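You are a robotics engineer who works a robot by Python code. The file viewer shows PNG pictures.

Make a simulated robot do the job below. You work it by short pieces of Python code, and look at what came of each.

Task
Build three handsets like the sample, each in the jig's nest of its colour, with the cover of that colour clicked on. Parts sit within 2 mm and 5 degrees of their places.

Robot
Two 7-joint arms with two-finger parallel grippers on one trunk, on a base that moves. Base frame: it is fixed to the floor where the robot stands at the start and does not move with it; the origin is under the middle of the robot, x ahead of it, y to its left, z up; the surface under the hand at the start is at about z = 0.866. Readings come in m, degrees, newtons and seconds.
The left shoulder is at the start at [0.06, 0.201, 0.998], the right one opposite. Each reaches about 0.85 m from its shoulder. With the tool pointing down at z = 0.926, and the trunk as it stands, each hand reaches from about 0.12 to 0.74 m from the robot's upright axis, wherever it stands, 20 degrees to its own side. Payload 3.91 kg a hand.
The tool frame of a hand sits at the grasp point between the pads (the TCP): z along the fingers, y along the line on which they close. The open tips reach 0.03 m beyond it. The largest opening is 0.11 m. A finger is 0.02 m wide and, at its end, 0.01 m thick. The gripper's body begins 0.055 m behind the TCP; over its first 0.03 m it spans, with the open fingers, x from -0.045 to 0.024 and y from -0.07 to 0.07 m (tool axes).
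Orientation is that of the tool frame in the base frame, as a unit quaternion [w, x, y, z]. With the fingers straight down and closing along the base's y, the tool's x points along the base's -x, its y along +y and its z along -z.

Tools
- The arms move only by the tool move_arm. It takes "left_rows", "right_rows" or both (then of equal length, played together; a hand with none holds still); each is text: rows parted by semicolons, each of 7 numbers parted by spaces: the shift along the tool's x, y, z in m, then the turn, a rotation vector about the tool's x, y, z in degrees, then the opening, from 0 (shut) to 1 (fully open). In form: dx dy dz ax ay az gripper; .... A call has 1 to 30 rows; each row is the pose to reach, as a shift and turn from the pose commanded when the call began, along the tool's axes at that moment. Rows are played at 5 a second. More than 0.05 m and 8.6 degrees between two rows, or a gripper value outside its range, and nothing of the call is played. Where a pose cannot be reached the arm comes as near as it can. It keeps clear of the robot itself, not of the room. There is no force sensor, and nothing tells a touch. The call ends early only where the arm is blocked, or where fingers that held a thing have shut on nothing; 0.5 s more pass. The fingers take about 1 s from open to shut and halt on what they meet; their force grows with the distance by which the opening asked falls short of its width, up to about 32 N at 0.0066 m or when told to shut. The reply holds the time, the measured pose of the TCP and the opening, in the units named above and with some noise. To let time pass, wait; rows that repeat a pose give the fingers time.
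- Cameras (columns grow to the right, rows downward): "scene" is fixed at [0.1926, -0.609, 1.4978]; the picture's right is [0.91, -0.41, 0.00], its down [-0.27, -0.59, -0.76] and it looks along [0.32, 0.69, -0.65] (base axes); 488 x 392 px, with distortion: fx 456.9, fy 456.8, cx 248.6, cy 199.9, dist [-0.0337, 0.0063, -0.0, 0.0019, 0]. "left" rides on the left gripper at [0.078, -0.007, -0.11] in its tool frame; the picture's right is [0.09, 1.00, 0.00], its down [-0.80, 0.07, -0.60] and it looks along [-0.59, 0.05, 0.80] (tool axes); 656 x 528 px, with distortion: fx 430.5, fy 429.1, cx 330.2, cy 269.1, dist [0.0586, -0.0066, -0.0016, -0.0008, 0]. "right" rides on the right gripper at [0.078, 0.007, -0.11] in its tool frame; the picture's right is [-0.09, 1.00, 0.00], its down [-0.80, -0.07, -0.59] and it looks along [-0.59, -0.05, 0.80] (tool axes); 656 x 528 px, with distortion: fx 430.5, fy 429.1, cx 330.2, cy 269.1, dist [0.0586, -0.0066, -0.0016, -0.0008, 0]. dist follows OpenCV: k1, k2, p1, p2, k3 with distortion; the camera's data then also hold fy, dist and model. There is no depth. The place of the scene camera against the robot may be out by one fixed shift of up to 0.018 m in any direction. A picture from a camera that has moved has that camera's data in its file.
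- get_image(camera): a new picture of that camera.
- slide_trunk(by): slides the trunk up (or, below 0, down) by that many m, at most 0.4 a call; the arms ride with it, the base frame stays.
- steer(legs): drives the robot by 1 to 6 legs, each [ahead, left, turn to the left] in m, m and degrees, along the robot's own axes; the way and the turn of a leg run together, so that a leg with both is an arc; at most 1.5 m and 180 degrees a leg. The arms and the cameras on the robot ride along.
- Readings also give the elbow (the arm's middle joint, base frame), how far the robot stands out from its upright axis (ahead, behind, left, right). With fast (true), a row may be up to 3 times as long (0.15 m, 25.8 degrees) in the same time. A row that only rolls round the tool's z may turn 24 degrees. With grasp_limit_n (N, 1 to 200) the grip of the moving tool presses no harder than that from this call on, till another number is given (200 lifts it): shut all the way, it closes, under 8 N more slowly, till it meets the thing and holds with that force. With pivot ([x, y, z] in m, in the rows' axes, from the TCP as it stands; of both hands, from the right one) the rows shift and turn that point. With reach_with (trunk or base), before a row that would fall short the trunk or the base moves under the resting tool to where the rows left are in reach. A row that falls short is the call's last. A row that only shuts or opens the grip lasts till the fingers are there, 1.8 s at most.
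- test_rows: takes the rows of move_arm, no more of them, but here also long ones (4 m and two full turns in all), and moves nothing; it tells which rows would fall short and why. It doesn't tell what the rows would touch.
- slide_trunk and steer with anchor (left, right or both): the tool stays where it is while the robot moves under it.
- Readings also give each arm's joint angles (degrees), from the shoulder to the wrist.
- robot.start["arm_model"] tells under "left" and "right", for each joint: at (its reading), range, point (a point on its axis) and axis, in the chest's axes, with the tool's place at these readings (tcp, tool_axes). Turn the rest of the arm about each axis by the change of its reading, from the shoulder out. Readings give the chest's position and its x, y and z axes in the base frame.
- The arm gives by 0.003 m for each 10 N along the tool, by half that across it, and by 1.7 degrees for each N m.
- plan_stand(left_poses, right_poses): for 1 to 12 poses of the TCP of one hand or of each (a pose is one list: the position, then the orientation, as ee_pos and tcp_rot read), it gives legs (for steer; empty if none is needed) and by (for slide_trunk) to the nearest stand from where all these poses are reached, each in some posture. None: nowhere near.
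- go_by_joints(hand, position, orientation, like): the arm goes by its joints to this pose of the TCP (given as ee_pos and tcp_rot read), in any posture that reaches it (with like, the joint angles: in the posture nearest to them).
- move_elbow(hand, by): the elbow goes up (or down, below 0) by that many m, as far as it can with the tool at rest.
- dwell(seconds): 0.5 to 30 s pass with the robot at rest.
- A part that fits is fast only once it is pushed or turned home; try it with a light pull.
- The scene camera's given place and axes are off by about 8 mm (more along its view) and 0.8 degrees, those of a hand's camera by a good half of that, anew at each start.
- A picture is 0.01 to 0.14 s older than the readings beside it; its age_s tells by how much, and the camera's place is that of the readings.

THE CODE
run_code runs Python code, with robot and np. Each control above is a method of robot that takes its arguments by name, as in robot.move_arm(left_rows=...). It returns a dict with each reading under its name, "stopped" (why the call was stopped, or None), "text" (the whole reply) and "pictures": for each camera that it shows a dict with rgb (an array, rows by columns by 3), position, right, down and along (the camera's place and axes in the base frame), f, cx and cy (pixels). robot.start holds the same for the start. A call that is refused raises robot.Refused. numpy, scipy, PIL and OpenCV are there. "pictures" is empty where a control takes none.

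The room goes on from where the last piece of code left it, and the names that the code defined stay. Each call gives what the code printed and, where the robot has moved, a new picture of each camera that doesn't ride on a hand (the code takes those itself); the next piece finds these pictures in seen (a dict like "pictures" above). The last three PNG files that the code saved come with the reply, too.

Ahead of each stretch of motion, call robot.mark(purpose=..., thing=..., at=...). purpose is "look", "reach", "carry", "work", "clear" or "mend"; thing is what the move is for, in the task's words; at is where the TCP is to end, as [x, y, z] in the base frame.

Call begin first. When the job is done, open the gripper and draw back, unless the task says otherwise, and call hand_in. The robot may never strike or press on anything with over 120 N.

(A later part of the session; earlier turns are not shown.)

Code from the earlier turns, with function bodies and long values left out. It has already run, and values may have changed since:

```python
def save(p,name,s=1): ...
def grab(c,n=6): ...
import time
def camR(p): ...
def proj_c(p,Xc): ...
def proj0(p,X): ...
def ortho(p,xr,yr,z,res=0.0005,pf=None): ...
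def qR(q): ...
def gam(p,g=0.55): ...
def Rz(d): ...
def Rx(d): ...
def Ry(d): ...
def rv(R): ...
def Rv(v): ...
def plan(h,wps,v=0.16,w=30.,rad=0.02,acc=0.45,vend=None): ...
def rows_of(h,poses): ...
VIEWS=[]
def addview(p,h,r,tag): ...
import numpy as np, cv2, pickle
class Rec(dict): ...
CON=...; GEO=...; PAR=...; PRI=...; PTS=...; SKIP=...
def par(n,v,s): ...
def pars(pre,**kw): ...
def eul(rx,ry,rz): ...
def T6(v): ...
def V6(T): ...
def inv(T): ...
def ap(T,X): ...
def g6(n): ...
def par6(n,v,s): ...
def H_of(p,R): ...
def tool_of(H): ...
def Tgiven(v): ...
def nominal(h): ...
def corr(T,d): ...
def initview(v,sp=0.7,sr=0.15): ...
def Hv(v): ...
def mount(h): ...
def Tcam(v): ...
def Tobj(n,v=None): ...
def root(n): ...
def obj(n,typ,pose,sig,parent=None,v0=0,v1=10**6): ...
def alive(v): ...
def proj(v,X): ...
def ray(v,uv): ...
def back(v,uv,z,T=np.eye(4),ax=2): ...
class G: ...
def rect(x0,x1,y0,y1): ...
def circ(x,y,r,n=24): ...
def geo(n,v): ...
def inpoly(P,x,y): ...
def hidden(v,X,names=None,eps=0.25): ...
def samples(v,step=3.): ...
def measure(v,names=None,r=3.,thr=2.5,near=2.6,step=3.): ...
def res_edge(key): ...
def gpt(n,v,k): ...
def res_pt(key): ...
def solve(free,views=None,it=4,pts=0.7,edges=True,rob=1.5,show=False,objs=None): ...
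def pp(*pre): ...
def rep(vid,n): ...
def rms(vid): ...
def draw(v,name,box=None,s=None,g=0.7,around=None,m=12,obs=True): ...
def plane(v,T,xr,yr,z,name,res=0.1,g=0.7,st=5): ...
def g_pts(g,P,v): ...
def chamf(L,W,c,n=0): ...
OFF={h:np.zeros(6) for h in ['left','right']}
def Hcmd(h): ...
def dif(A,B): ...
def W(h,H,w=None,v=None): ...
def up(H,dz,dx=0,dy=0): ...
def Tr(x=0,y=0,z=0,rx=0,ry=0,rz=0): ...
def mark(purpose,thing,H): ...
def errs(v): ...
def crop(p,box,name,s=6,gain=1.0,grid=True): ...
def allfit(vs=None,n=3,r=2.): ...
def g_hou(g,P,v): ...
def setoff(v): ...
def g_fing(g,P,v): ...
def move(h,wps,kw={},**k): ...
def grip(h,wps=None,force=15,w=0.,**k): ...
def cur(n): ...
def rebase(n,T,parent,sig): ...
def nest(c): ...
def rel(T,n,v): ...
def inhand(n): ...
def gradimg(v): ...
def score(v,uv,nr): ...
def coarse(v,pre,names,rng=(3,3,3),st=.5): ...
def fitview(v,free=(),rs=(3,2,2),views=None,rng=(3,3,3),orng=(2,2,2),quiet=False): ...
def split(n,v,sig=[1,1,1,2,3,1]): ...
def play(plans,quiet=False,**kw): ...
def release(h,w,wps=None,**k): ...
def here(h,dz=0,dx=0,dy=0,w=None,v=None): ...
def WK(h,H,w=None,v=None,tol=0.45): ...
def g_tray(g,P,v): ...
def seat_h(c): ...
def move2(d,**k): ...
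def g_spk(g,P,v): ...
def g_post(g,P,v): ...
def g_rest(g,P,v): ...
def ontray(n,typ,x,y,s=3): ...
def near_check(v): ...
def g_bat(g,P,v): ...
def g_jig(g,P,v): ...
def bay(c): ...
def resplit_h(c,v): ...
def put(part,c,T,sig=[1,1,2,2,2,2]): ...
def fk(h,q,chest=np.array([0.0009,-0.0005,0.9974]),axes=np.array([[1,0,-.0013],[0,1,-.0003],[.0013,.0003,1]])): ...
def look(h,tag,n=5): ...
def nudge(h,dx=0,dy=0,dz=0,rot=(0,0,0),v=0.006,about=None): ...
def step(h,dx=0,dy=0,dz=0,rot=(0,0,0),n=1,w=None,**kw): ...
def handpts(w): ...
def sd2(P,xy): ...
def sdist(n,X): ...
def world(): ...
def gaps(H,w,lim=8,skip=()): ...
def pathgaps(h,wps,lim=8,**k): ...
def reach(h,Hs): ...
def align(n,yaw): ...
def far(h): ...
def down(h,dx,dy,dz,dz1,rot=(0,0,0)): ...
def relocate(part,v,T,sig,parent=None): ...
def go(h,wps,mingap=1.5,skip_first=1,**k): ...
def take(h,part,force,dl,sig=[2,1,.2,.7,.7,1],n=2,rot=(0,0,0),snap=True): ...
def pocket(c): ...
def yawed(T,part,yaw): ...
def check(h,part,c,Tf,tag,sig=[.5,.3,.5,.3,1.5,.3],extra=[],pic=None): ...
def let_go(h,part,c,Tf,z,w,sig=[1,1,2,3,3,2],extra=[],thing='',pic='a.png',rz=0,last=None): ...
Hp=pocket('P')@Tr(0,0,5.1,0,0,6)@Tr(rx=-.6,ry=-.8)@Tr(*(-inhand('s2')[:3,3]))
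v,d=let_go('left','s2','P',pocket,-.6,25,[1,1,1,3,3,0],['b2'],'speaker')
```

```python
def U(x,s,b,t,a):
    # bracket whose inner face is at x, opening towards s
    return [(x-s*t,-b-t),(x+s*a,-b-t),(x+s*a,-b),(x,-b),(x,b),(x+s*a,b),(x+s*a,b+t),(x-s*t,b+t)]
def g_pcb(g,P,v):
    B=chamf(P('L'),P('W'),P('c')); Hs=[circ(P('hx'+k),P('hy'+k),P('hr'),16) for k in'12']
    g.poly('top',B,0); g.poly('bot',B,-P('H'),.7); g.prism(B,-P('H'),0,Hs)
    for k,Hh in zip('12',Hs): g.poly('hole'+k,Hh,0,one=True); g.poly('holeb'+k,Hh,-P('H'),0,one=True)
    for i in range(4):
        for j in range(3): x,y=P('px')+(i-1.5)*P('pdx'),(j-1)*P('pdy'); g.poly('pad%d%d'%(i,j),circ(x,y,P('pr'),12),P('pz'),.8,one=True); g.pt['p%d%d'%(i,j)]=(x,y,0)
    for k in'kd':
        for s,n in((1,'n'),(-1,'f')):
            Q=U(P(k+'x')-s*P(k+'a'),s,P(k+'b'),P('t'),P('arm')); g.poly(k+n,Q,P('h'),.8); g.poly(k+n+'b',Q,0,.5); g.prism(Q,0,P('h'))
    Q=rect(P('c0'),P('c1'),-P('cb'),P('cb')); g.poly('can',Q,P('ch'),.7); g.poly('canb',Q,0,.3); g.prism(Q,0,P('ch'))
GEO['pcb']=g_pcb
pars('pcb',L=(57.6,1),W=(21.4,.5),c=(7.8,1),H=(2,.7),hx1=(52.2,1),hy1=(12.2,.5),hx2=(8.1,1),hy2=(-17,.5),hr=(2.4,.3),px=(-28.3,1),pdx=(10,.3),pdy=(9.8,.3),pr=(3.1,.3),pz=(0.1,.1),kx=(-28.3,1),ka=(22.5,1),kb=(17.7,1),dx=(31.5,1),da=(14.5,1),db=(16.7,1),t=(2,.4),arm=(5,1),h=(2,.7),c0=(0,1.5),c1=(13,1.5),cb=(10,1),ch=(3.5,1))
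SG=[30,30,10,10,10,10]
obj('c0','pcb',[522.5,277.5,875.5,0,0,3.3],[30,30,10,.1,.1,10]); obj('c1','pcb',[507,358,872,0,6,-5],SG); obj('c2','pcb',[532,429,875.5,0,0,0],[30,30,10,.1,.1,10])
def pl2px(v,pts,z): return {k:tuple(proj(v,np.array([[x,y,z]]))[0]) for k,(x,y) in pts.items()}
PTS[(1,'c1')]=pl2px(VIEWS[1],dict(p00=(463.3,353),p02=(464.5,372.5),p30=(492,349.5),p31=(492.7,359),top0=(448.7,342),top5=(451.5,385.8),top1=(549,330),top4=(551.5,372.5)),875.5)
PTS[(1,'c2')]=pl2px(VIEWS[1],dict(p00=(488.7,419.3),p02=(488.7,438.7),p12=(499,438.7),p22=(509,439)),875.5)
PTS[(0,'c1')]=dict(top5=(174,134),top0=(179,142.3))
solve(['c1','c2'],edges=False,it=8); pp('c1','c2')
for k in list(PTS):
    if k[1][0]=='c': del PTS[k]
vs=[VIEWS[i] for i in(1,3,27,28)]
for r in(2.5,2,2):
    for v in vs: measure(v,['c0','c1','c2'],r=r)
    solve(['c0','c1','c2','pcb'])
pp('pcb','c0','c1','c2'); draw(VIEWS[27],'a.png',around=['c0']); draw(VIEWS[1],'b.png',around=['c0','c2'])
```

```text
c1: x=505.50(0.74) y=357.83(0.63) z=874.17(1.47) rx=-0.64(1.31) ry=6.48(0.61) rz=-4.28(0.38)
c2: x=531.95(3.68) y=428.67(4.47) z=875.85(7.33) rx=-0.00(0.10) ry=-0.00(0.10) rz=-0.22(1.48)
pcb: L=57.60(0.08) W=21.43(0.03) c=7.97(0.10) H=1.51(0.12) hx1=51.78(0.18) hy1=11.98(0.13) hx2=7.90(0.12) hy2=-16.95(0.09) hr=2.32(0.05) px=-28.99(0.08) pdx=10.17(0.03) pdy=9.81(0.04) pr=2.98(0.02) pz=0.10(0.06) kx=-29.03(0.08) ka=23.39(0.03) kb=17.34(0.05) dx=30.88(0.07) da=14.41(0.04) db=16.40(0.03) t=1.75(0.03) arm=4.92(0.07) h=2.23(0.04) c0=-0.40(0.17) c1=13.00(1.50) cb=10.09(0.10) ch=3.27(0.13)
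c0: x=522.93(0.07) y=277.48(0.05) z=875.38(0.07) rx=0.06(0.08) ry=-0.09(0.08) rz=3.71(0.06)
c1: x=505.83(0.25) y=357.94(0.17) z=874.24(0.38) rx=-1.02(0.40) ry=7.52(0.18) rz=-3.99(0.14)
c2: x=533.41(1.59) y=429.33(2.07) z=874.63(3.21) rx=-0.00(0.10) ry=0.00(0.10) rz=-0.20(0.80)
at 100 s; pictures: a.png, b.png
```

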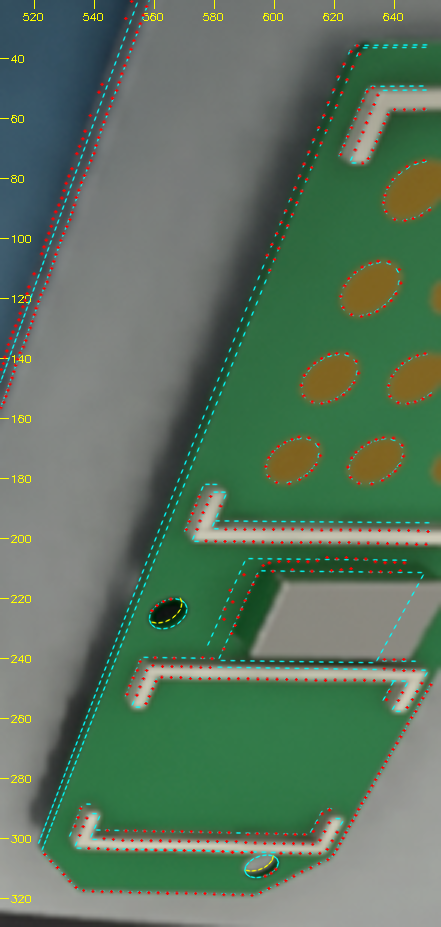

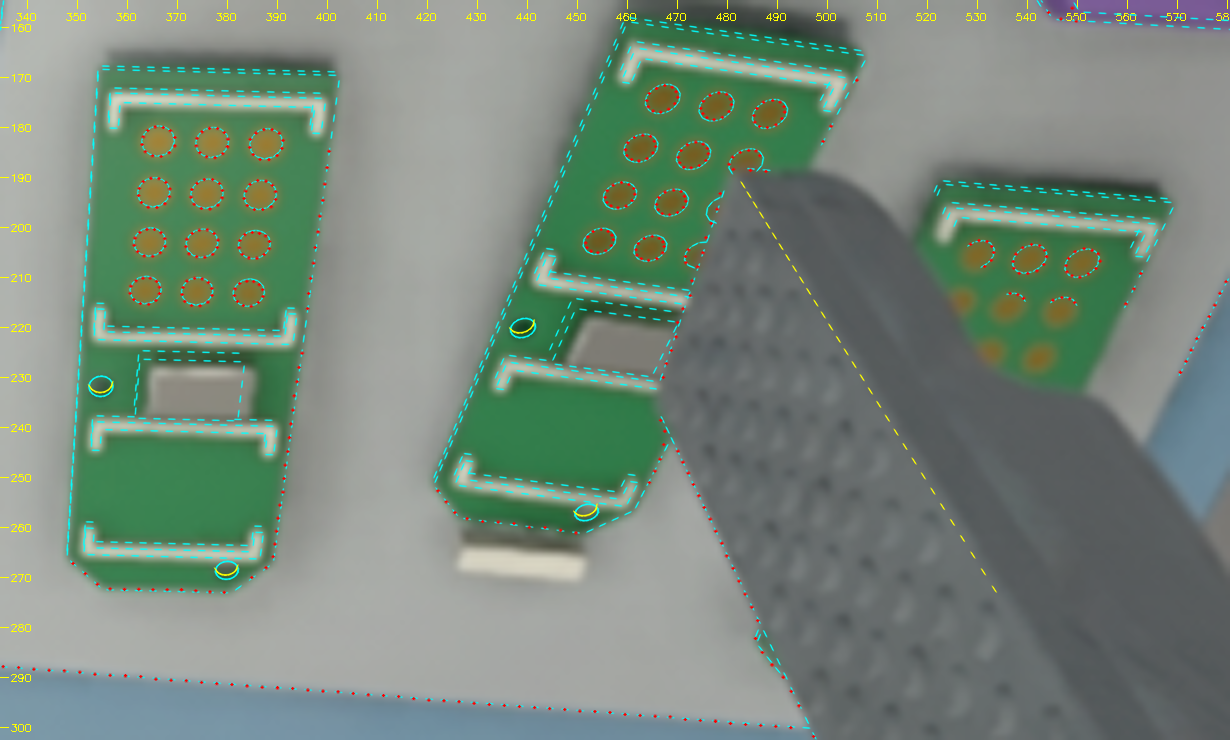

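```python
def g_pcb(g,P,v):
    B=chamf(P('L'),P('W'),P('c')); Hs=[circ(P('hx'+k),P('hy'+k),P('hr'),16) for k in'12']
    g.poly('top',B,0); g.poly('bot',B,-P('H'),.7); g.prism(B,-P('H'),0,Hs)
    for k,Hh in zip('12',Hs): g.poly('hole'+k,Hh,0,one=True); g.poly('holeb'+k,Hh,-P('H'),0,one=True)
    for i in range(4):
        for j in range(3): x,y=P('px')+(i-1.5)*P('pdx'),(j-1)*P('pdy'); g.poly('pad%d%d'%(i,j),circ(x,y,P('pr'),12),P('pz'),.8,one=True); g.pt['p%d%d'%(i,j)]=(x,y,0)
    for k in'kd':
        for s,n in((1,'n'),(-1,'f')):
            Q=U(P(k+'x')-s*P(k+'a'),s,P(k+'b'),P('t'),P('arm')); g.poly(k+n,Q,P('h'),.7); g.poly(k+n+'b',Q,0,.4); g.prism(Q,0,P('h'))
    Q=rect(P('c0'),P('c1'),P('cy')-P('cb'),P('cy')+P('cb')); g.poly('can',Q,P('ch'),.7); g.poly('canb',Q,0,.3); g.prism(Q,0,P('ch'))
GEO['pcb']=g_pcb; pars('pcb',cy=(2.5,1),ch=(4,1),c0=(0.5,1),c1=(12.5,1))
par('c2.z',875.4,.3); PAR['c2.x']=532.3; PAR['c2.y']=428.9
for s_ in('s0','s1','s2'):
    m=cur(s_); par(m+'.rx',0,.1); par(m+'.ry',0,.1)
OFF['left']=np.array([-1.5,-1.0,0.8,0,0,-.05])
Hg=Tobj('c0')@Tr(7,0,-1.5); mark('reach','circuit board',Hg)
go('left',[here('left',18),W('left',up(Hg,32),53),W('left',up(Hg,6.5),None,0.04)],v=0.2)
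v=look('left','over c0'); fitview(v,[])
for r in(3,2,2):
    for q in vs+[v]: measure(q,['c0','c1','c2'],r=r)
    solve(['c0','c1','c2','pcb','v%d'%v['id']])
pp('pcb','c0','c1','c2'); d=rel(Hv(v),'c0',v); print('part in hand frame',d); draw(v,'a.png',(230,0,656,330))
```

```text
path 14 {'hP_9': (7.0, 0), 'c0': (6.2, 13)}
left rows 14 t 102.7 cmd [0.5314 0.2789 0.9096] err mm [-0.67  0.7   1.11] deg [ 0.04  0.31 -0.21] w 0.0533 stopped None
   q [-6.5, 35.2, -15.8, 82.4, -12.5, 61.7, 3.0] elbow [0.2511, 0.273, 1.2636] chest [0.0014, 0.0009, 0.9982]
view 60 left over c0
v60 true [529.57 278.13 881.63   0.14   0.14   3.49] true-cmd [-1.85 -0.8   2.03  0.06  0.23 -0.27] true-cam [-0.17 -0.11 -1.03  0.03  0.03  0.02] true-ee [-1.01 -1.52  0.93  0.02 -0.08 -0.06]
view 60 fleft:83/0.32 tray:113/0.35 po0:19/1.10 rb0:64/0.94 c0:750/0.40 c1:543/0.51 c2:120/0.55
pcb: L=57.53(0.06) W=21.41(0.02) c=7.92(0.07) H=1.61(0.08) hx1=51.71(0.14) hy1=11.97(0.09) hx2=7.78(0.09) hy2=-16.89(0.05) hr=2.33(0.04) px=-29.00(0.06) pdx=10.16(0.01) pdy=9.77(0.02) pr=3.05(0.01) pz=0.13(0.04) kx=-29.03(0.06) ka=23.38(0.02) kb=17.34(0.03) dx=30.82(0.06) da=14.38(0.03) db=16.38(0.03) t=1.75(0.02) arm=4.92(0.06) h=2.27(0.03) c0=-0.18(0.08) c1=12.50(1.00) cb=10.05(0.03) ch=5.59(0.09) cy=2.03(0.06)
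c0: x=522.98(0.05) y=277.53(0.03) z=875.30(0.04) rx=0.15(0.06) ry=-0.14(0.05) rz=3.66(0.03)
c1: x=505.51(0.07) y=357.70(0.06) z=874.84(0.11) rx=-0.37(0.12) ry=7.15(0.08) rz=-3.85(0.06)
c2: x=533.01(0.17) y=429.13(0.23) z=875.44(0.27) rx=0.01(0.10) ry=0.00(0.10) rz=0.21(0.15)
part in hand frame [-6.5293 -0.2607 -6.4446 -0.1245 -0.1629  0.0993]
at 103 s; pictures: scene, a.png
```

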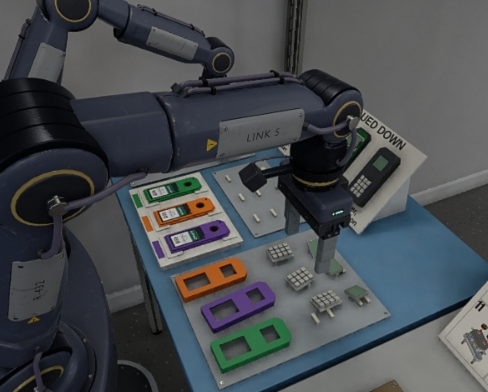

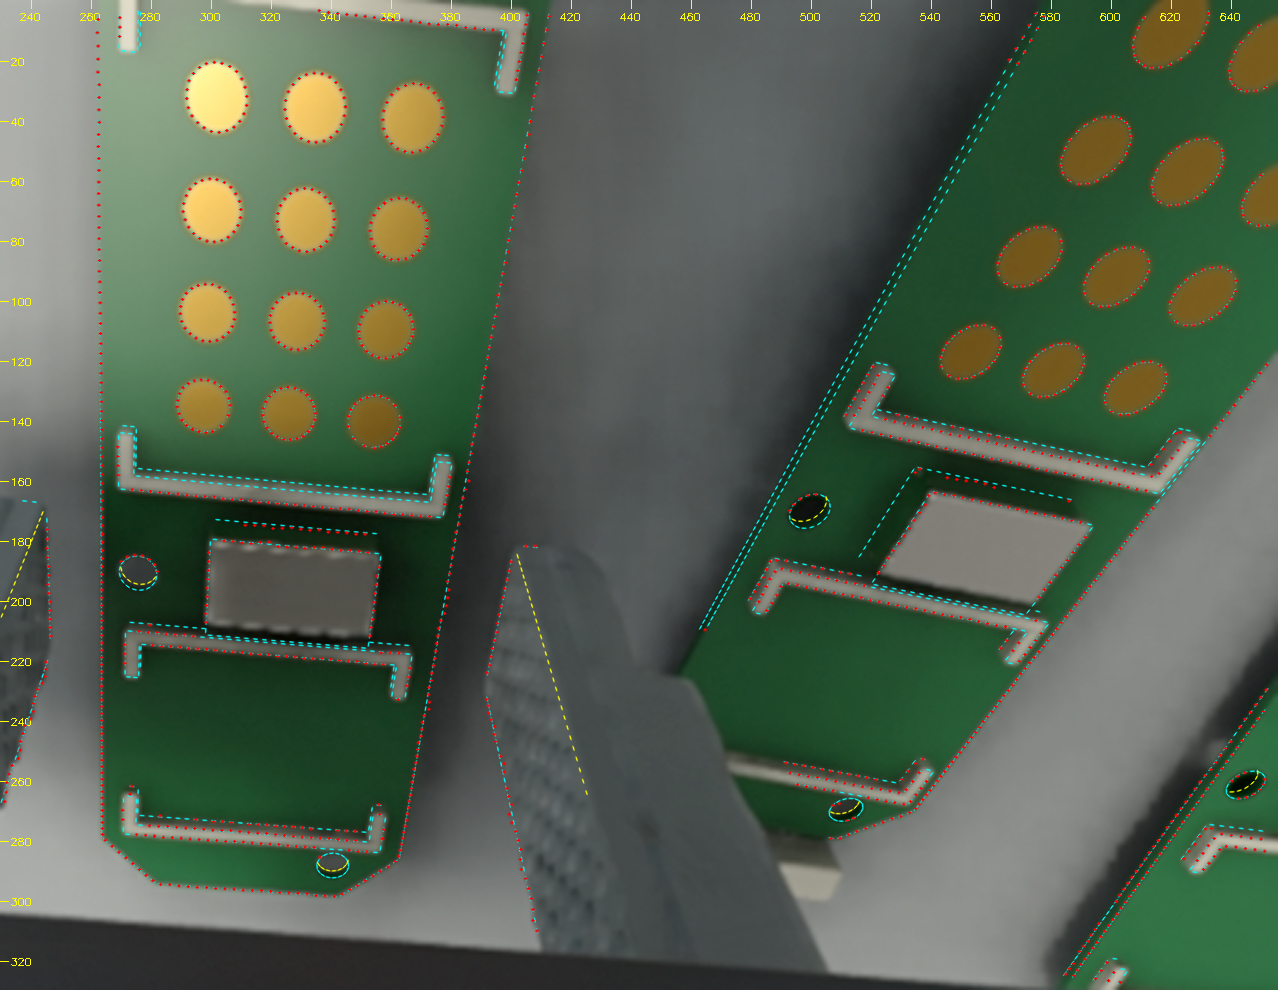

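```python
v=take('left','c0',15,(0.5,d[1],d[2]-1.8),sig=[2,1,.3,.5,.5,1])
assert 0.041<v['w']<0.044
def board(c): return Tobj(cur('h'+c))@Tr(.2,0,0)
OFF['left']=np.array([-1.8,-1.25,1.0,-.03,0.05,-.1])
Hp=board('P')@Tr(0,0,7.5)@inv(inhand('c0')); mark('carry','circuit board',up(Hp,-5))
go('left',[here('left',34),W('left',up(Hp,22)),W('left',up(Hp,2.5),None,0.03)],v=0.18)
v,d=check('left','c0','P',board,'over pins P',sig=[.5,.3,.5,.5,1.5,.3],pic='a.png')
```

```text
left rows 3 t 105.2 cmd [0.5319 0.2787 0.9013] err mm [-0.48  0.69 -0.45] deg [-0.07  0.08 -0.21] w 0.0421 stopped None
   q [-5.9, 36.2, -15.7, 82.7, -12.4, 60.3, 2.8] elbow [0.2572, 0.2749, 1.262] chest [0.0012, 0.0007, 0.9982]
view 61 left held c0
expected in hand [-7.96  0.    3.34 -0.03 -0.1   0.  ]
v61 true [530.94 277.9  871.97   0.18  -0.04   3.54] true-cmd [-0.98 -0.84  0.62  0.11  0.05 -0.22] true-cam [-0.58 -0.13  0.49  0.22 -0.04  0.12] true-ee [-0.46 -1.5   1.07  0.18 -0.03 -0.01]
view 61 fleft:49/0.54 tray:147/0.11 po0:7/2.18 rb0:35/0.96 c1:636/0.15 c2:72/0.28 c0_1:801/0.13
c0_1: x=-7.71(0.03) y=0.00(0.02) z=3.30(0.07) rx=-0.17(0.14) ry=-0.01(0.07) rz=0.09(0.02)
path 15 {'hP_9': (4.6, 14), 'b2_7': (5.6, 14)}
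left rows 15 t 108.6 cmd [0.3882 0.0117 0.9176] err mm [-1.51 -0.46 -0.16] deg [ 0.07 -0.03  0.28] w 0.0421 stopped None
   q [-41.2, 33.3, -8.9, 104.9, -15.1, 54.4, 43.6] elbow [0.2004, 0.1849, 1.3061] chest [0.0019, 0.0001, 0.998]
view 62 left over pins P
v62 true [386.43  10.91 888.16   0.28  -0.16   0.14] true-cmd [-1.82 -0.88  0.6   0.01 -0.08  0.2 ] true-cam [-0.21  0.27  0.03  0.04 -0.01  0.03] true-ee [-0.33 -0.47  0.76 -0.06 -0.04 -0.09]
view 62 fleft:37/0.37 jig:216/0.23 tray:17/1.10 s1_6:35/0.24 hO_8:376/0.31 b1_7:252/0.28 hG_9:121/0.13 c0_2:745/0.49 hP_10:69/0.09
c0_2: x=-7.62(0.03) y=0.02(0.02) z=3.16(0.08) rx=-0.23(0.14) ry=0.01(0.07) rz=0.05(0.03)
hP_10: x=0.94(0.29) y=-79.44(0.08) z=8.17(0.03) rx=0.08(0.05) ry=-0.02(0.05) rz=-0.03(0.13)
62 hP_10 fl0:41/-0.01 fl1:1/-0.18 fl4:27/-0.02
==> part in target frame [-0.29  0.37  9.44 -0.01 -0.11  0.31]  tips over housing 6.30
at 109 s; pictures: scene, a.png
```

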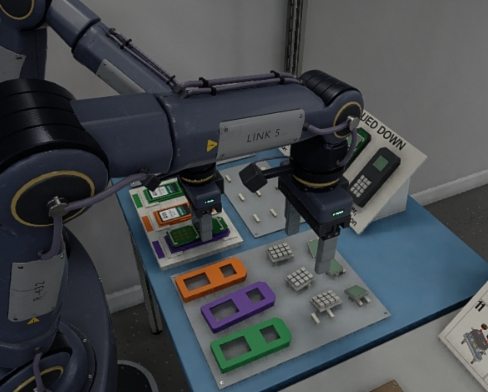

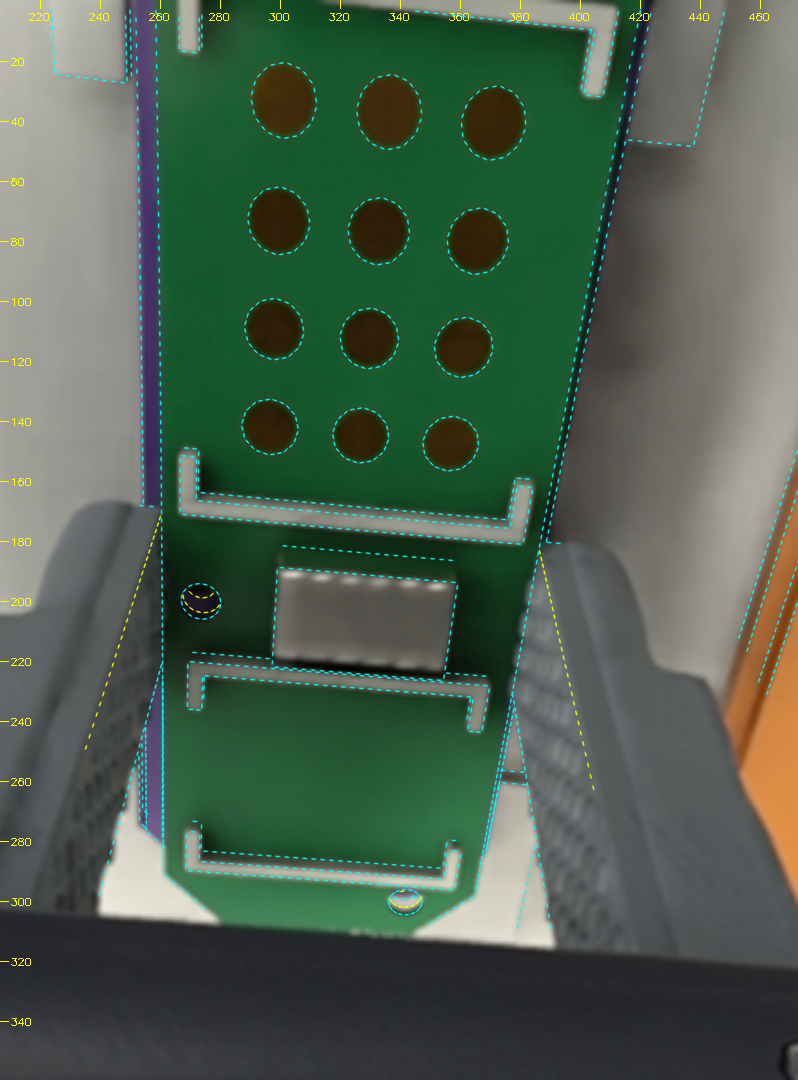

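```python
def resplit_h(c,v,sx=.5):
    n=split('h'+c,v,[sx,.5,5,.05,.05,.4]); PRI[n+'.rx']=(0,.05); PRI[n+'.ry']=(0,.05); CON[n]=lambda:(PAR[n+'.z']-PAR['hou.H'])/.03; return n
def check(h,part,c,Tf,tag,sig=[.5,.3,.5,.3,1.5,.3],extra=[],pic=None,sx=.5):
    v=look(h,tag); n=split(part,v,sig); hn=resplit_h(c,v,sx); ex=[split(e,v,[.6,.6,.05,.05,.05,.6]) for e in extra]
    fitview(v,[n],orng=(1,1,min(1,round(sig[2]*2)/2)),quiet=True); fitview(v,[n,hn]+ex,rng=None,orng=None); pp(n,hn,*ex); rep(v['id'],hn)
    d=rel(Tf(c),part,v); print('==> part in target frame',np.round(d,2),' tips over housing %.2f'%V6(inv(Tobj(hn))@Hv(v))[2])
    if pic: draw(v,pic,around=[n],m=50,obs=False)
    return v,d
par('hP_10.x',.58,.05); d=rel(board('P'),'c0',VIEWS[62]); print(d)
step('left',-d[0],-d[1]-.05,-(d[2]-6.2),rot=(0,0,-.25))
v,d=check('left','c0','P',board,'on pins P',sig=[.5,.3,.5,.5,1.5,.3],sx=.1)
```

```text
[ 0.0713  0.3721  9.4416 -0.0097 -0.1077  0.3134]
left rows 1 t 109.2 cmd [0.3881 0.0112 0.9143] err mm [-1.74 -0.73  1.08] deg [0.07 0.08 0.08] w 0.0421 stopped None
   q [-41.1, 33.7, -8.7, 105.0, -15.1, 54.0, 43.3] elbow [0.1994, 0.1811, 1.3033] chest [0.0019, -0.0, 0.998]
view 63 left on pins P
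v63 true [386.16  10.02 885.26   0.35  -0.09  -0.38] true-cmd [-2.02 -1.36  0.94  0.08 -0.01 -0.08] true-cam [-1.13  0.44  0.13 -0.02 -0.03  0.01] true-ee [-0.24 -0.66 -0.14  0.01 -0.09 -0.15]
view 63 fleft:36/0.62 jig:213/0.23 tray:26/0.78 s1_6:36/0.22 hO_8:455/0.25 b1_7:242/0.28 hG_9:98/0.16 c0_3:801/0.47 hP_11:98/0.15
c0_3: x=-7.62(0.03) y=0.04(0.02) z=3.18(0.07) rx=-0.25(0.14) ry=0.02(0.07) rz=0.06(0.03)
hP_11: x=0.60(0.09) y=-79.50(0.05) z=8.17(0.03) rx=-0.00(0.05) ry=-0.00(0.05) rz=-0.10(0.09)
63 hP_11 fl0:43/0.05 fl1:1/-0.46 fl3:1/0.07 fl4:53/-0.01
==> part in target frame [-0.22 -0.4   6.57  0.12 -0.04 -0.14]  tips over housing 3.40
at 109 s; pictures: scene
```

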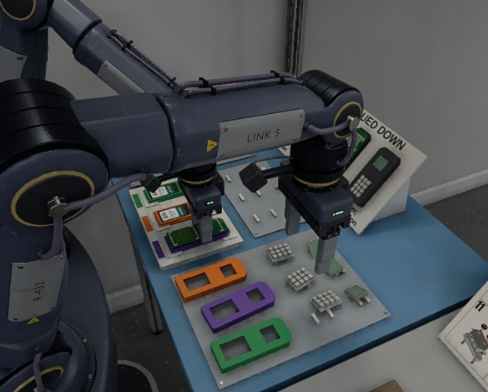

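```python
step('left',.2,.42,-1.8)
v,d=check('left','c0','P',board,'on pins P',sig=[.5,.3,.5,.5,1.5,.3],sx=.1,pic='a.png')
assert np.hypot(d[0],d[1])<.7 and d[2]<5.6 and max(abs(d[3]),abs(d[4]))<.8
v,d=let_go('left','c0','P',board,2.5,52,[1,1,2,1,1,1],[],'circuit board',pic='b.png')
```

```text
left rows 1 t 109.6 cmd [0.3883 0.0117 0.9125] err mm [-1.34  0.15 -0.22] deg [0.07 0.08 0.08] w 0.0421 stopped None
   q [-40.9, 33.8, -8.8, 105.1, -15.2, 53.7, 43.1] elbow [0.2009, 0.1823, 1.3065] chest [0.0019, 0.0001, 0.998]
view 64 left on pins P
v64 true [386.45  10.77 883.73   0.33  -0.07  -0.4 ] true-cmd [-1.93 -1.02  1.21  0.06  0.02 -0.09] true-cam [-0.38 -0.05  0.73 -0.12 -0.04  0.01] true-ee [-0.55 -1.21  1.43 -0.02 -0.07 -0.17]
view 64 fleft:32/0.65 jig:216/0.29 tray:26/0.64 s1_6:35/0.24 hO_8:456/0.26 b1_7:245/0.28 hG_9:95/0.15 c0_4:731/0.52 hP_12:89/0.10
c0_4: x=-7.63(0.03) y=0.02(0.02) z=3.20(0.08) rx=-0.24(0.15) ry=0.03(0.08) rz=0.04(0.03)
hP_12: x=0.61(0.09) y=-79.57(0.05) z=8.17(0.03) rx=-0.00(0.05) ry=-0.00(0.05) rz=-0.13(0.10)
64 hP_12 fl0:40/0.02 fl1:1/-0.22 fl3:1/0.01 fl4:47/-0.01
==> part in target frame [ 0.04  0.42  5.06  0.1  -0.01 -0.15]  tips over housing 1.87
left rows 1 t 110.4 cmd [0.3883 0.0117 0.9125] err mm [-1.24  0.05  0.28] deg [0.07 0.08 0.08] w 0.0524 stopped None
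   q [-40.9, 33.8, -8.8, 105.0, -15.1, 53.8, 43.1] elbow [0.2009, 0.1823, 1.3065] chest [0.0018, 0.0001, 0.998]
view 65 left released c0
v65 true [386.48  10.72 884.19   0.33  -0.02  -0.38] true-cmd [-1.91 -1.07  1.68  0.06  0.06 -0.08] true-cam [-0.43 -0.06  0.76 -0.13 -0.04  0.02] true-ee [-0.62 -1.16  1.39 -0.01 -0.02 -0.15]
view 65 fleft:82/0.30 jig:243/0.29 tray:26/0.85 s1_6:24/0.15 hO_8:411/0.24 b1_7:239/0.28 hG_9:97/0.15 c0_5:615/0.51 hP_13:162/0.12
==> released part in target frame [-0.01  0.09  2.1  -0.04 -0.13  0.06]
65 c0_5 top1:1/0.05 top2:21/-0.02 top3:1/0.00 hole1:1/0.34 hole2:4/0.01 pad00:24/0.55 pad01:24/0.41 pad02:24/0.51 pad10:24/0.49 pad11:24/0.51 pad12:24/0.52 pad20:24/0.55 pad21:24/0.54 pad22:24/0.50 pad30:24/0.56 pad31:24/0.53 pad32:24/0.52 kn0:3/-0.09 kn3:14/0.02 kn6:7/-0.17 kf0:4/0.59 kf3:30/0.25 kf6:4/0.04 kf7:35/-0.01 kfb3:19/-0.14 dn0:3/0.02 dn3:28/-0.04 dn6:3/0.05 dn7:10/-0.00 dnb7:8/0.25 df0:2/-0.04 df1:1/0.25 df3:25/0.12 df5:1/0.12 df6:2/-0.01 df7:24/0.03 dfb1:1/0.03 dfb3:22/-0.10 dfb5:1/-0.24 can0:9/0.19 can2:8/0.14 can3:18/0.37 canb3:17/0.74
at 110 s; pictures: scene, a.png, b.png
```

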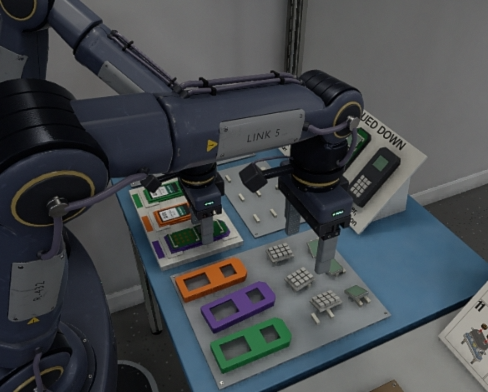

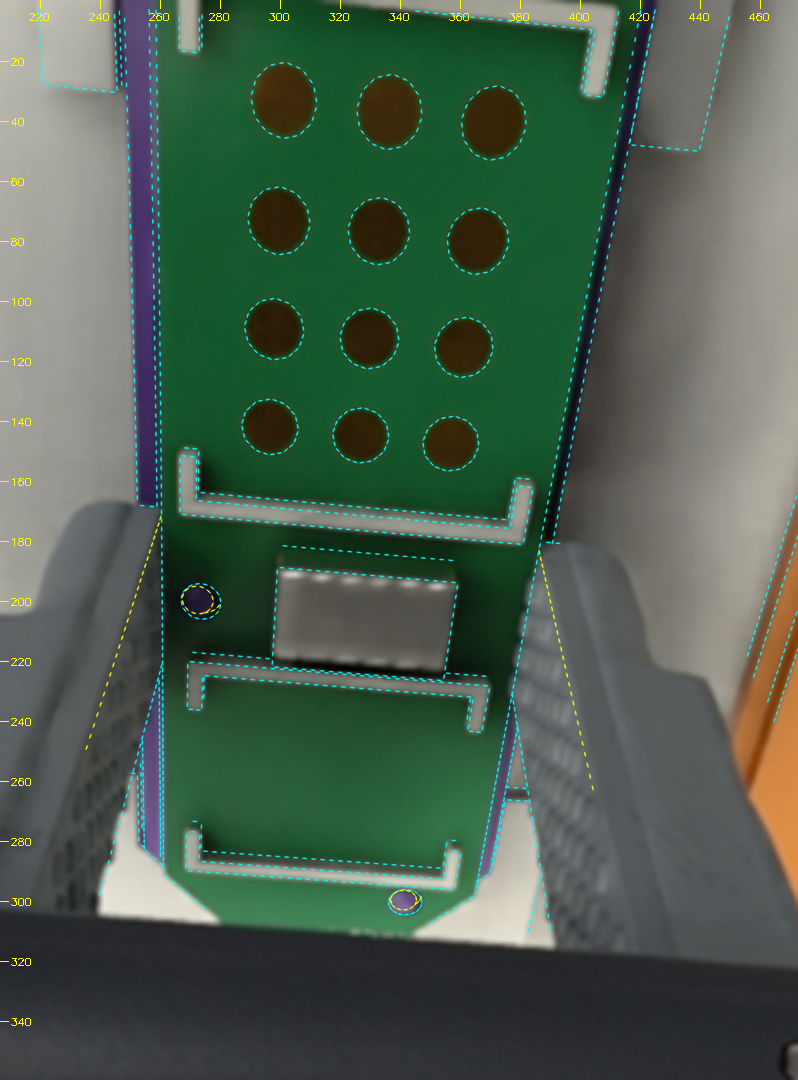

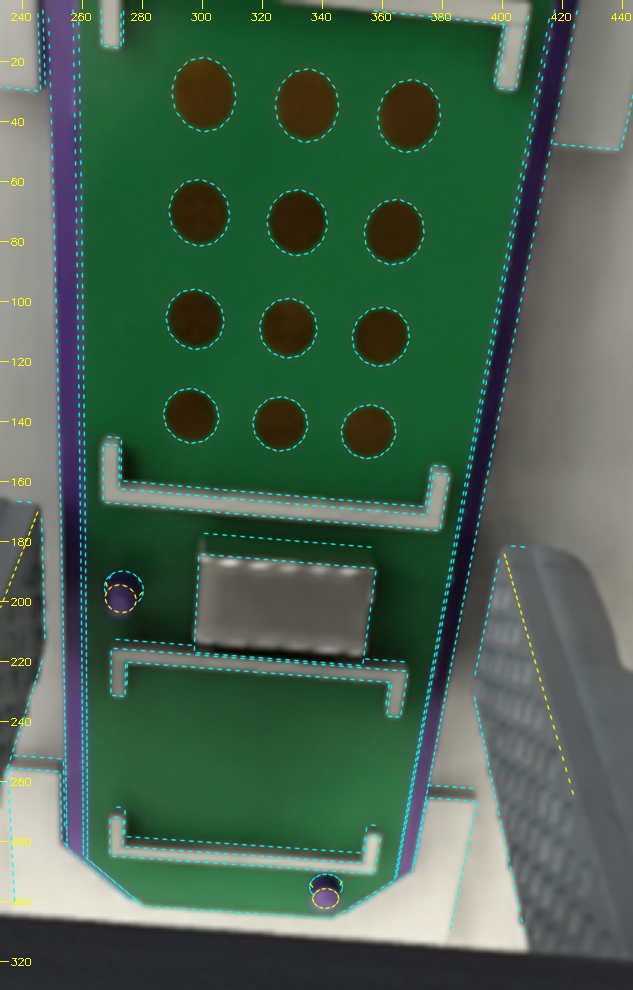

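```python
OFF['left']=np.array([-1.5,-0.9,1.1,0,0.1,-.1])
Hg=Tobj('c1')@Tr(7,0,-1.2); mark('reach','circuit board',Hg)
go('left',[here('left',18),W('left',Hg@Tr(0,0,34),53),W('left',Hg@Tr(0,0,5),None,0.04)],v=0.2)
v=look('left','over c1'); fitview(v,[]); fitview(v,['c1','c2'],rng=None,orng=None)
pp('c1','c2'); d=rel(Hv(v),'c1',v); print('part in hand frame',d); draw(v,'a.png')
```

```text
path 16 {'c0_5': (7.8, 0), 'c1': (5.6, 15)}
left rows 16 t 114.0 cmd [0.5181 0.3581 0.9064] err mm [ 1.7  -1.68 -0.62] deg [0.25 0.04 0.15] w 0.0524 stopped None
   q [3.2, 37.4, -15.3, 74.4, -12.9, 71.1, -13.6] elbow [0.2671, 0.3055, 1.2471] chest [0.0008, 0.0002, 0.998]
view 66 left over c1
v66 true [514.28 356.3  877.59   0.02   6.97  -3.7 ] true-cmd [-0.13 -1.83  0.94  0.38 -0.1   0.01] true-cam [ 0.25 -1.07 -0.45  0.13 -0.14  0.06] true-ee [-1.81 -0.28  1.56  0.12 -0.14 -0.15]
view 66 fleft:86/0.32 tray:150/0.49 c1:743/0.15 c2:416/0.26
v66 true [514.28 356.37 877.53  -0.04   7.    -3.7 ] true-cmd [-0.13 -1.75  0.89  0.31 -0.07  0.01] true-cam [ 0.26 -0.99 -0.5   0.06 -0.11  0.06] true-ee [-1.81 -0.2   1.5   0.05 -0.11 -0.14]
view 66 fleft:86/0.32 tray:150/0.32 c1:740/0.13 c2:416/0.16
c1: x=505.54(0.02) y=357.77(0.03) z=874.73(0.05) rx=-0.31(0.06) ry=7.12(0.04) rz=-3.89(0.03)
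c2: x=532.85(0.05) y=428.94(0.07) z=875.65(0.08) rx=-0.03(0.07) ry=-0.02(0.08) rz=0.07(0.06)
part in hand frame [-8.4028  0.8323 -3.8545 -0.2445  0.123  -0.1871]
at 114 s; pictures: scene, a.png
```

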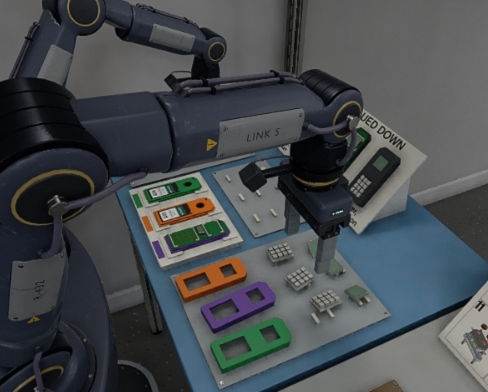

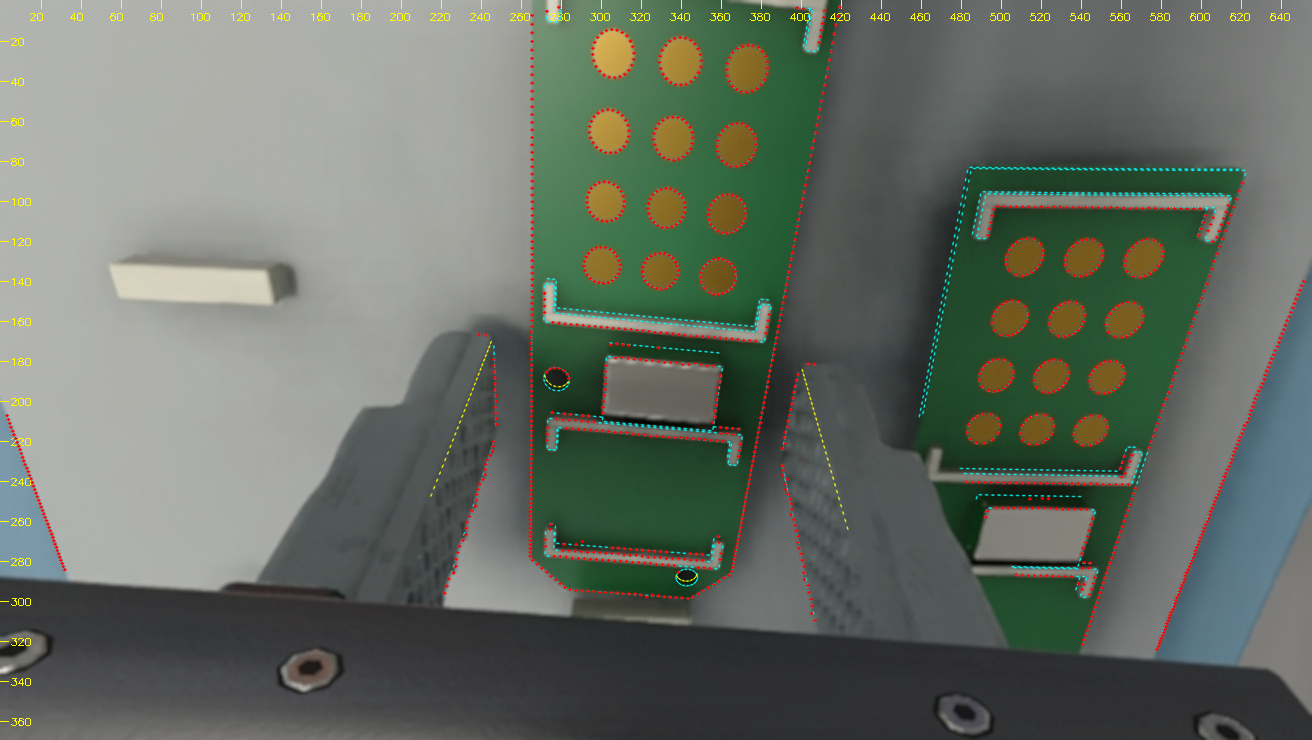

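```python
v=take('left','c1',15,(-.5,d[1],d[2]-1.5),sig=[2,1,.3,.5,.5,1])
assert 0.041<v['w']<0.044 and PAR[cur('c1')+'.z']>0.2
OFF['left']=np.array([-1.8,-1.3,1.0,0,0.03,-.05])
Hp=board('O')@Tr(0,0,7.3)@inv(inhand('c1')); mark('carry','circuit board',up(Hp,-5))
go('left',[here('left',34,-6),W('left',up(Hp,22)),W('left',up(Hp,2.5),None,0.03)],v=0.18)
v,d=check('left','c1','O',board,'over pins O',sig=[.5,.3,.5,.5,1.5,.3],pic='a.png',sx=.1)
```

```text
left rows 3 t 116.2 cmd [0.517  0.359  0.9012] err mm [-0.21 -0.28  0.94] deg [0.14 0.28 0.04] w 0.0421 stopped None
   q [3.6, 37.8, -15.3, 74.5, -12.9, 70.7, -13.8] elbow [0.2658, 0.3027, 1.2445] chest [0.0008, 0.0002, 0.998]
view 67 left held c1
expected in hand [-8.38  0.    0.68 -0.16 -0.06 -0.  ]
v67 true [513.82 358.25 873.    -0.13   7.18  -3.66] true-cmd [ 0.5  -0.78  1.61  0.24  0.12  0.06] true-cam [-0.88  0.12  0.96  0.08 -0.01  0.01] true-ee [ 0.85 -0.57  0.66  0.1  -0.16  0.02]
view 67 fleft:54/0.46 tray:120/0.24 c2:479/0.16 c1_1:764/0.13
c1_1: x=-8.48(0.03) y=0.03(0.02) z=0.60(0.07) rx=-0.07(0.15) ry=0.05(0.06) rz=-0.04(0.03)
path 15 {'hO_8': (5.6, 14)}
left rows 15 t 119.6 cmd [0.3889 0.0907 0.9201] err mm [-2.03  0.1   1.15] deg [-0.29  0.15  0.06] w 0.0421 stopped None
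   q [-31.8, 24.9, -9.2, 111.5, -18.2, 53.3, 35.2] elbow [0.1796, 0.2359, 1.3125] chest [0.0007, -0.0004, 0.9978]
view 68 left over pins O
v68 true [387.07  90.03 891.28  -0.17  -0.12  -0.13] true-cmd [-1.94 -0.76  1.23 -0.35  0.03 -0.07] true-cam [-0.59  1.45  0.31 -0.1  -0.06  0.06] true-ee [ 0.17 -0.71  0.08 -0.06 -0.12 -0.13]
view 68 fleft:41/0.32 jig:316/0.90 tray:65/0.29 s0_4:30/0.55 hG_9:373/0.28 b0_11:241/0.26 c0_5:562/0.22 hP_13:204/0.67 c1_2:671/0.36 hO_9:46/0.14
c1_2: x=-8.42(0.03) y=0.05(0.02) z=0.42(0.09) rx=-0.19(0.15) ry=0.01(0.08) rz=-0.03(0.03)
hO_9: x=0.47(0.10) y=-0.45(0.07) z=8.17(0.03) rx=-0.00(0.05) ry=-0.01(0.05) rz=0.06(0.16)
68 hO_9 fl0:43/0.08 fl1:1/-0.25 fl4:2/1.14
==> part in target frame [-0.09  0.56  9.86 -0.34 -0.07 -0.13]  tips over housing 9.45
at 120 s; pictures: scene, a.png
```

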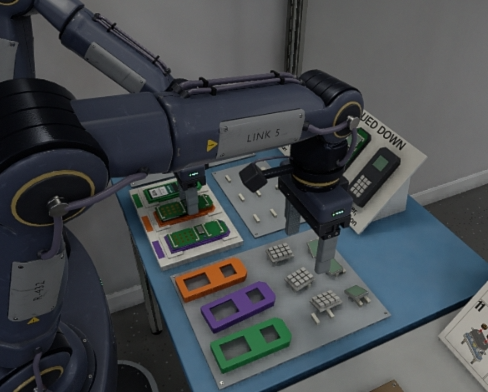

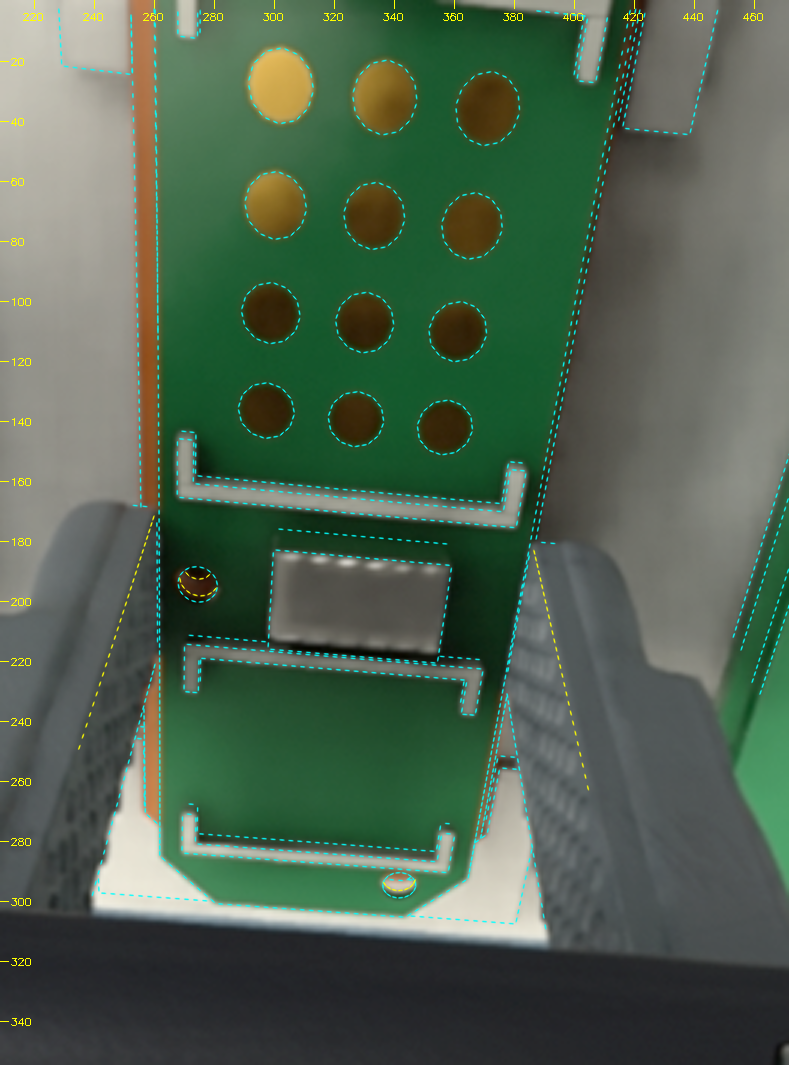

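```python
t0=time.time(); allfit([v,VIEWS[65]],n=2); print(time.time()-t0); rms(v['id']); rep(v['id'],'jig'); pp('jigm',cur('hO'),'hO_8',cur('hP'),cur('hG'),cur('c0'),'pcb')
d=rel(board('O'),'c1',v); print(d)
assert np.hypot(d[0],d[1])<1.5
step('left',-d[0],-d[1]-d[5]*.5,-(d[2]-6.2))
v,d=check('left','c1','O',board,'on pins O',sig=[.5,.3,.5,.5,1.5,.3],sx=.1)
```

```text
20.120586156845093
view 68 fleft:41/0.32 jig:317/0.86 tray:64/0.36 s0_4:35/0.12 hG_9:386/0.20 b0_11:240/0.12 c0_5:551/0.20 hP_13:188/0.53 c1_2:669/0.34 hO_9:48/0.14
68 jig bFP0:17/-0.50 bFP1:21/-0.21 bFP9:4/0.24 uFP9:3/0.23 bNP2:4/-0.19 bNP3:5/-0.14 uNP2:4/0.44 bFO1:16/-0.31 bFO2:6/0.65 bNO0:6/0.06 bNO2:14/0.61 bNO3:5/0.41 bNO6:2/-0.87 bNO7:6/-0.32 bFG1:15/0.02 bFG2:17/0.22 bFG3:3/0.08 uFG3:3/-0.26 bNG0:15/0.02 bNG6:3/0.11 bNG7:6/0.06 uNG0:10/0.22 pl0:52/1.27 pl2:80/1.47
jigm: p=79.90(0.03) a=39.82(0.02) b=19.87(0.01) s0=-85.90(4.00) s1=-74.47(0.04) sb=24.88(0.02) L=62.49(0.03) W=25.63(0.02) t=7.18(0.02) c=9.11(0.06) e=41.11(0.02) h=3.09(0.02) x0=-88.95(0.05) x1=76.75(0.04) y=124.26(0.05) ox=0.03(0.02) tx=8.24(0.03) dz=-0.26(0.03)
hO_9: x=0.46(0.10) y=-0.38(0.07) z=8.14(0.03) rx=-0.00(0.05) ry=-0.00(0.05) rz=-0.05(0.13)
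hO_8: x=0.44(0.03) y=-0.41(0.01) z=8.12(0.02) rx=0.08(0.03) ry=-0.10(0.03) rz=-0.04(0.02)
hP_13: x=0.68(0.22) y=-79.50(0.05) z=8.15(0.03) rx=0.00(0.05) ry=0.01(0.05) rz=-0.12(0.06)
hG_9: x=0.54(0.04) y=79.55(0.04) z=8.13(0.03) rx=-0.01(0.04) ry=-0.07(0.04) rz=0.02(0.04)
c0_5: x=0.96(0.07) y=-79.39(0.04) z=10.16(0.07) rx=-0.07(0.10) ry=-0.19(0.06) rz=-0.09(0.03)
pcb: L=57.57(0.05) W=21.42(0.01) c=7.95(0.04) H=1.69(0.07) hx1=51.70(0.12) hy1=11.96(0.07) hx2=7.78(0.06) hy2=-16.95(0.03) hr=2.34(0.03) px=-29.08(0.05) pdx=10.17(0.01) pdy=9.77(0.01) pr=3.03(0.00) pz=0.08(0.03) kx=-29.09(0.05) ka=23.38(0.02) kb=17.37(0.02) dx=30.81(0.05) da=14.39(0.02) db=16.38(0.02) t=1.76(0.01) arm=4.98(0.03) h=2.24(0.02) c0=-0.20(0.06) c1=12.50(1.00) cb=9.99(0.02) ch=5.62(0.05) cy=2.02(0.02)
[ 0.0062  0.5741  9.7108 -0.393  -0.0843 -0.0302]
left rows 1 t 120.0 cmd [0.3889 0.0901 0.9165] err mm [-2.52 -0.04  0.96] deg [-0.29  0.15  0.06] w 0.0421 stopped None
   q [-31.8, 25.3, -9.2, 111.5, -18.2, 52.8, 35.4] elbow [0.1828, 0.2345, 1.313] chest [0.0007, -0.0005, 0.9978]
view 69 left on pins O
v69 true [387.52  89.01 888.47  -0.16  -0.16  -0.15] true-cmd [-1.48 -1.22  1.93 -0.34 -0.01 -0.09] true-cam [-0.23  1.12  0.69 -0.04 -0.02 -0.06] true-ee [ 1.12 -1.03  0.97 -0.04 -0.16 -0.15]
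view 69 fleft:34/0.52 jig:256/1.30 tray:61/0.33 s0_4:36/0.10 hG_9:399/0.23 b0_11:231/0.13 c0_5:591/0.20 hP_13:177/0.53 c1_3:716/0.34 hO_10:101/0.16
c1_3: x=-8.43(0.03) y=0.05(0.02) z=0.54(0.08) rx=-0.22(0.15) ry=-0.26(0.07) rz=-0.03(0.03)
hO_10: x=0.47(0.10) y=-0.43(0.04) z=8.14(0.03) rx=0.00(0.05) ry=-0.00(0.05) rz=-0.20(0.08)
69 hO_10 top4:6/-0.06 fl0:52/-0.08 fl3:1/-0.13 fl4:42/-0.06
==> part in target frame [ 0.43 -0.52  7.05 -0.37 -0.39  0.1 ]  tips over housing 6.53
at 120 s; pictures: scene
```

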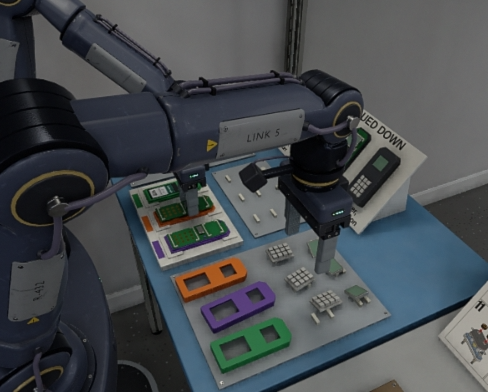

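```python
SKIP['jig']=['pl']
down('left',-d[0],-d[1]-.05,-(d[2]-2.6),-.9)
v,d=check('left','c1','O',board,'on pins O',sig=[.5,.3,.5,.5,1.5,.3],sx=.3,pic='a.png')
```

```text
left rows 2 t 120.7 cmd [0.3885 0.0906 0.9121] err mm [-1.49 -0.61  1.61] deg [ 0.05 -0.08  0.06] w 0.0421 stopped None
   q [-32.0, 25.8, -9.4, 112.0, -18.8, 52.0, 36.0] elbow [0.1843, 0.2324, 1.3089] chest [0.0008, -0.0004, 0.9978]
view 70 left on pins O
v70 true [386.93  89.54 883.7    0.26  -0.32  -0.11] true-cmd [-1.63 -1.16  1.6   0.09 -0.17 -0.06] true-cam [-0.84  0.71  0.24 -0.04 -0.09 -0.03] true-ee [-0.19 -0.58 -0.    0.04 -0.09 -0.11]
view 70 fleft:38/0.46 jig:136/0.32 tray:47/0.29 s0_4:36/0.12 hG_9:459/0.22 b0_11:227/0.14 c0_5:624/0.18 hP_13:181/0.55 c1_4:617/0.36 hO_11:97/0.19
c1_4: x=-8.41(0.03) y=0.04(0.02) z=0.53(0.08) rx=-0.20(0.18) ry=-0.08(0.07) rz=-0.04(0.03)
hO_11: x=0.52(0.18) y=-0.36(0.05) z=8.14(0.03) rx=-0.00(0.05) ry=-0.00(0.05) rz=-0.11(0.11)
70 hO_11 top0:9/1.59 top4:1/1.81 fl0:41/-0.09 fl1:1/0.01 fl3:1/-0.08 fl4:44/-0.05
==> part in target frame [-0.2  -0.08  2.24  0.08 -0.35  0.04]  tips over housing 1.76
at 121 s; pictures: scene, a.png
```

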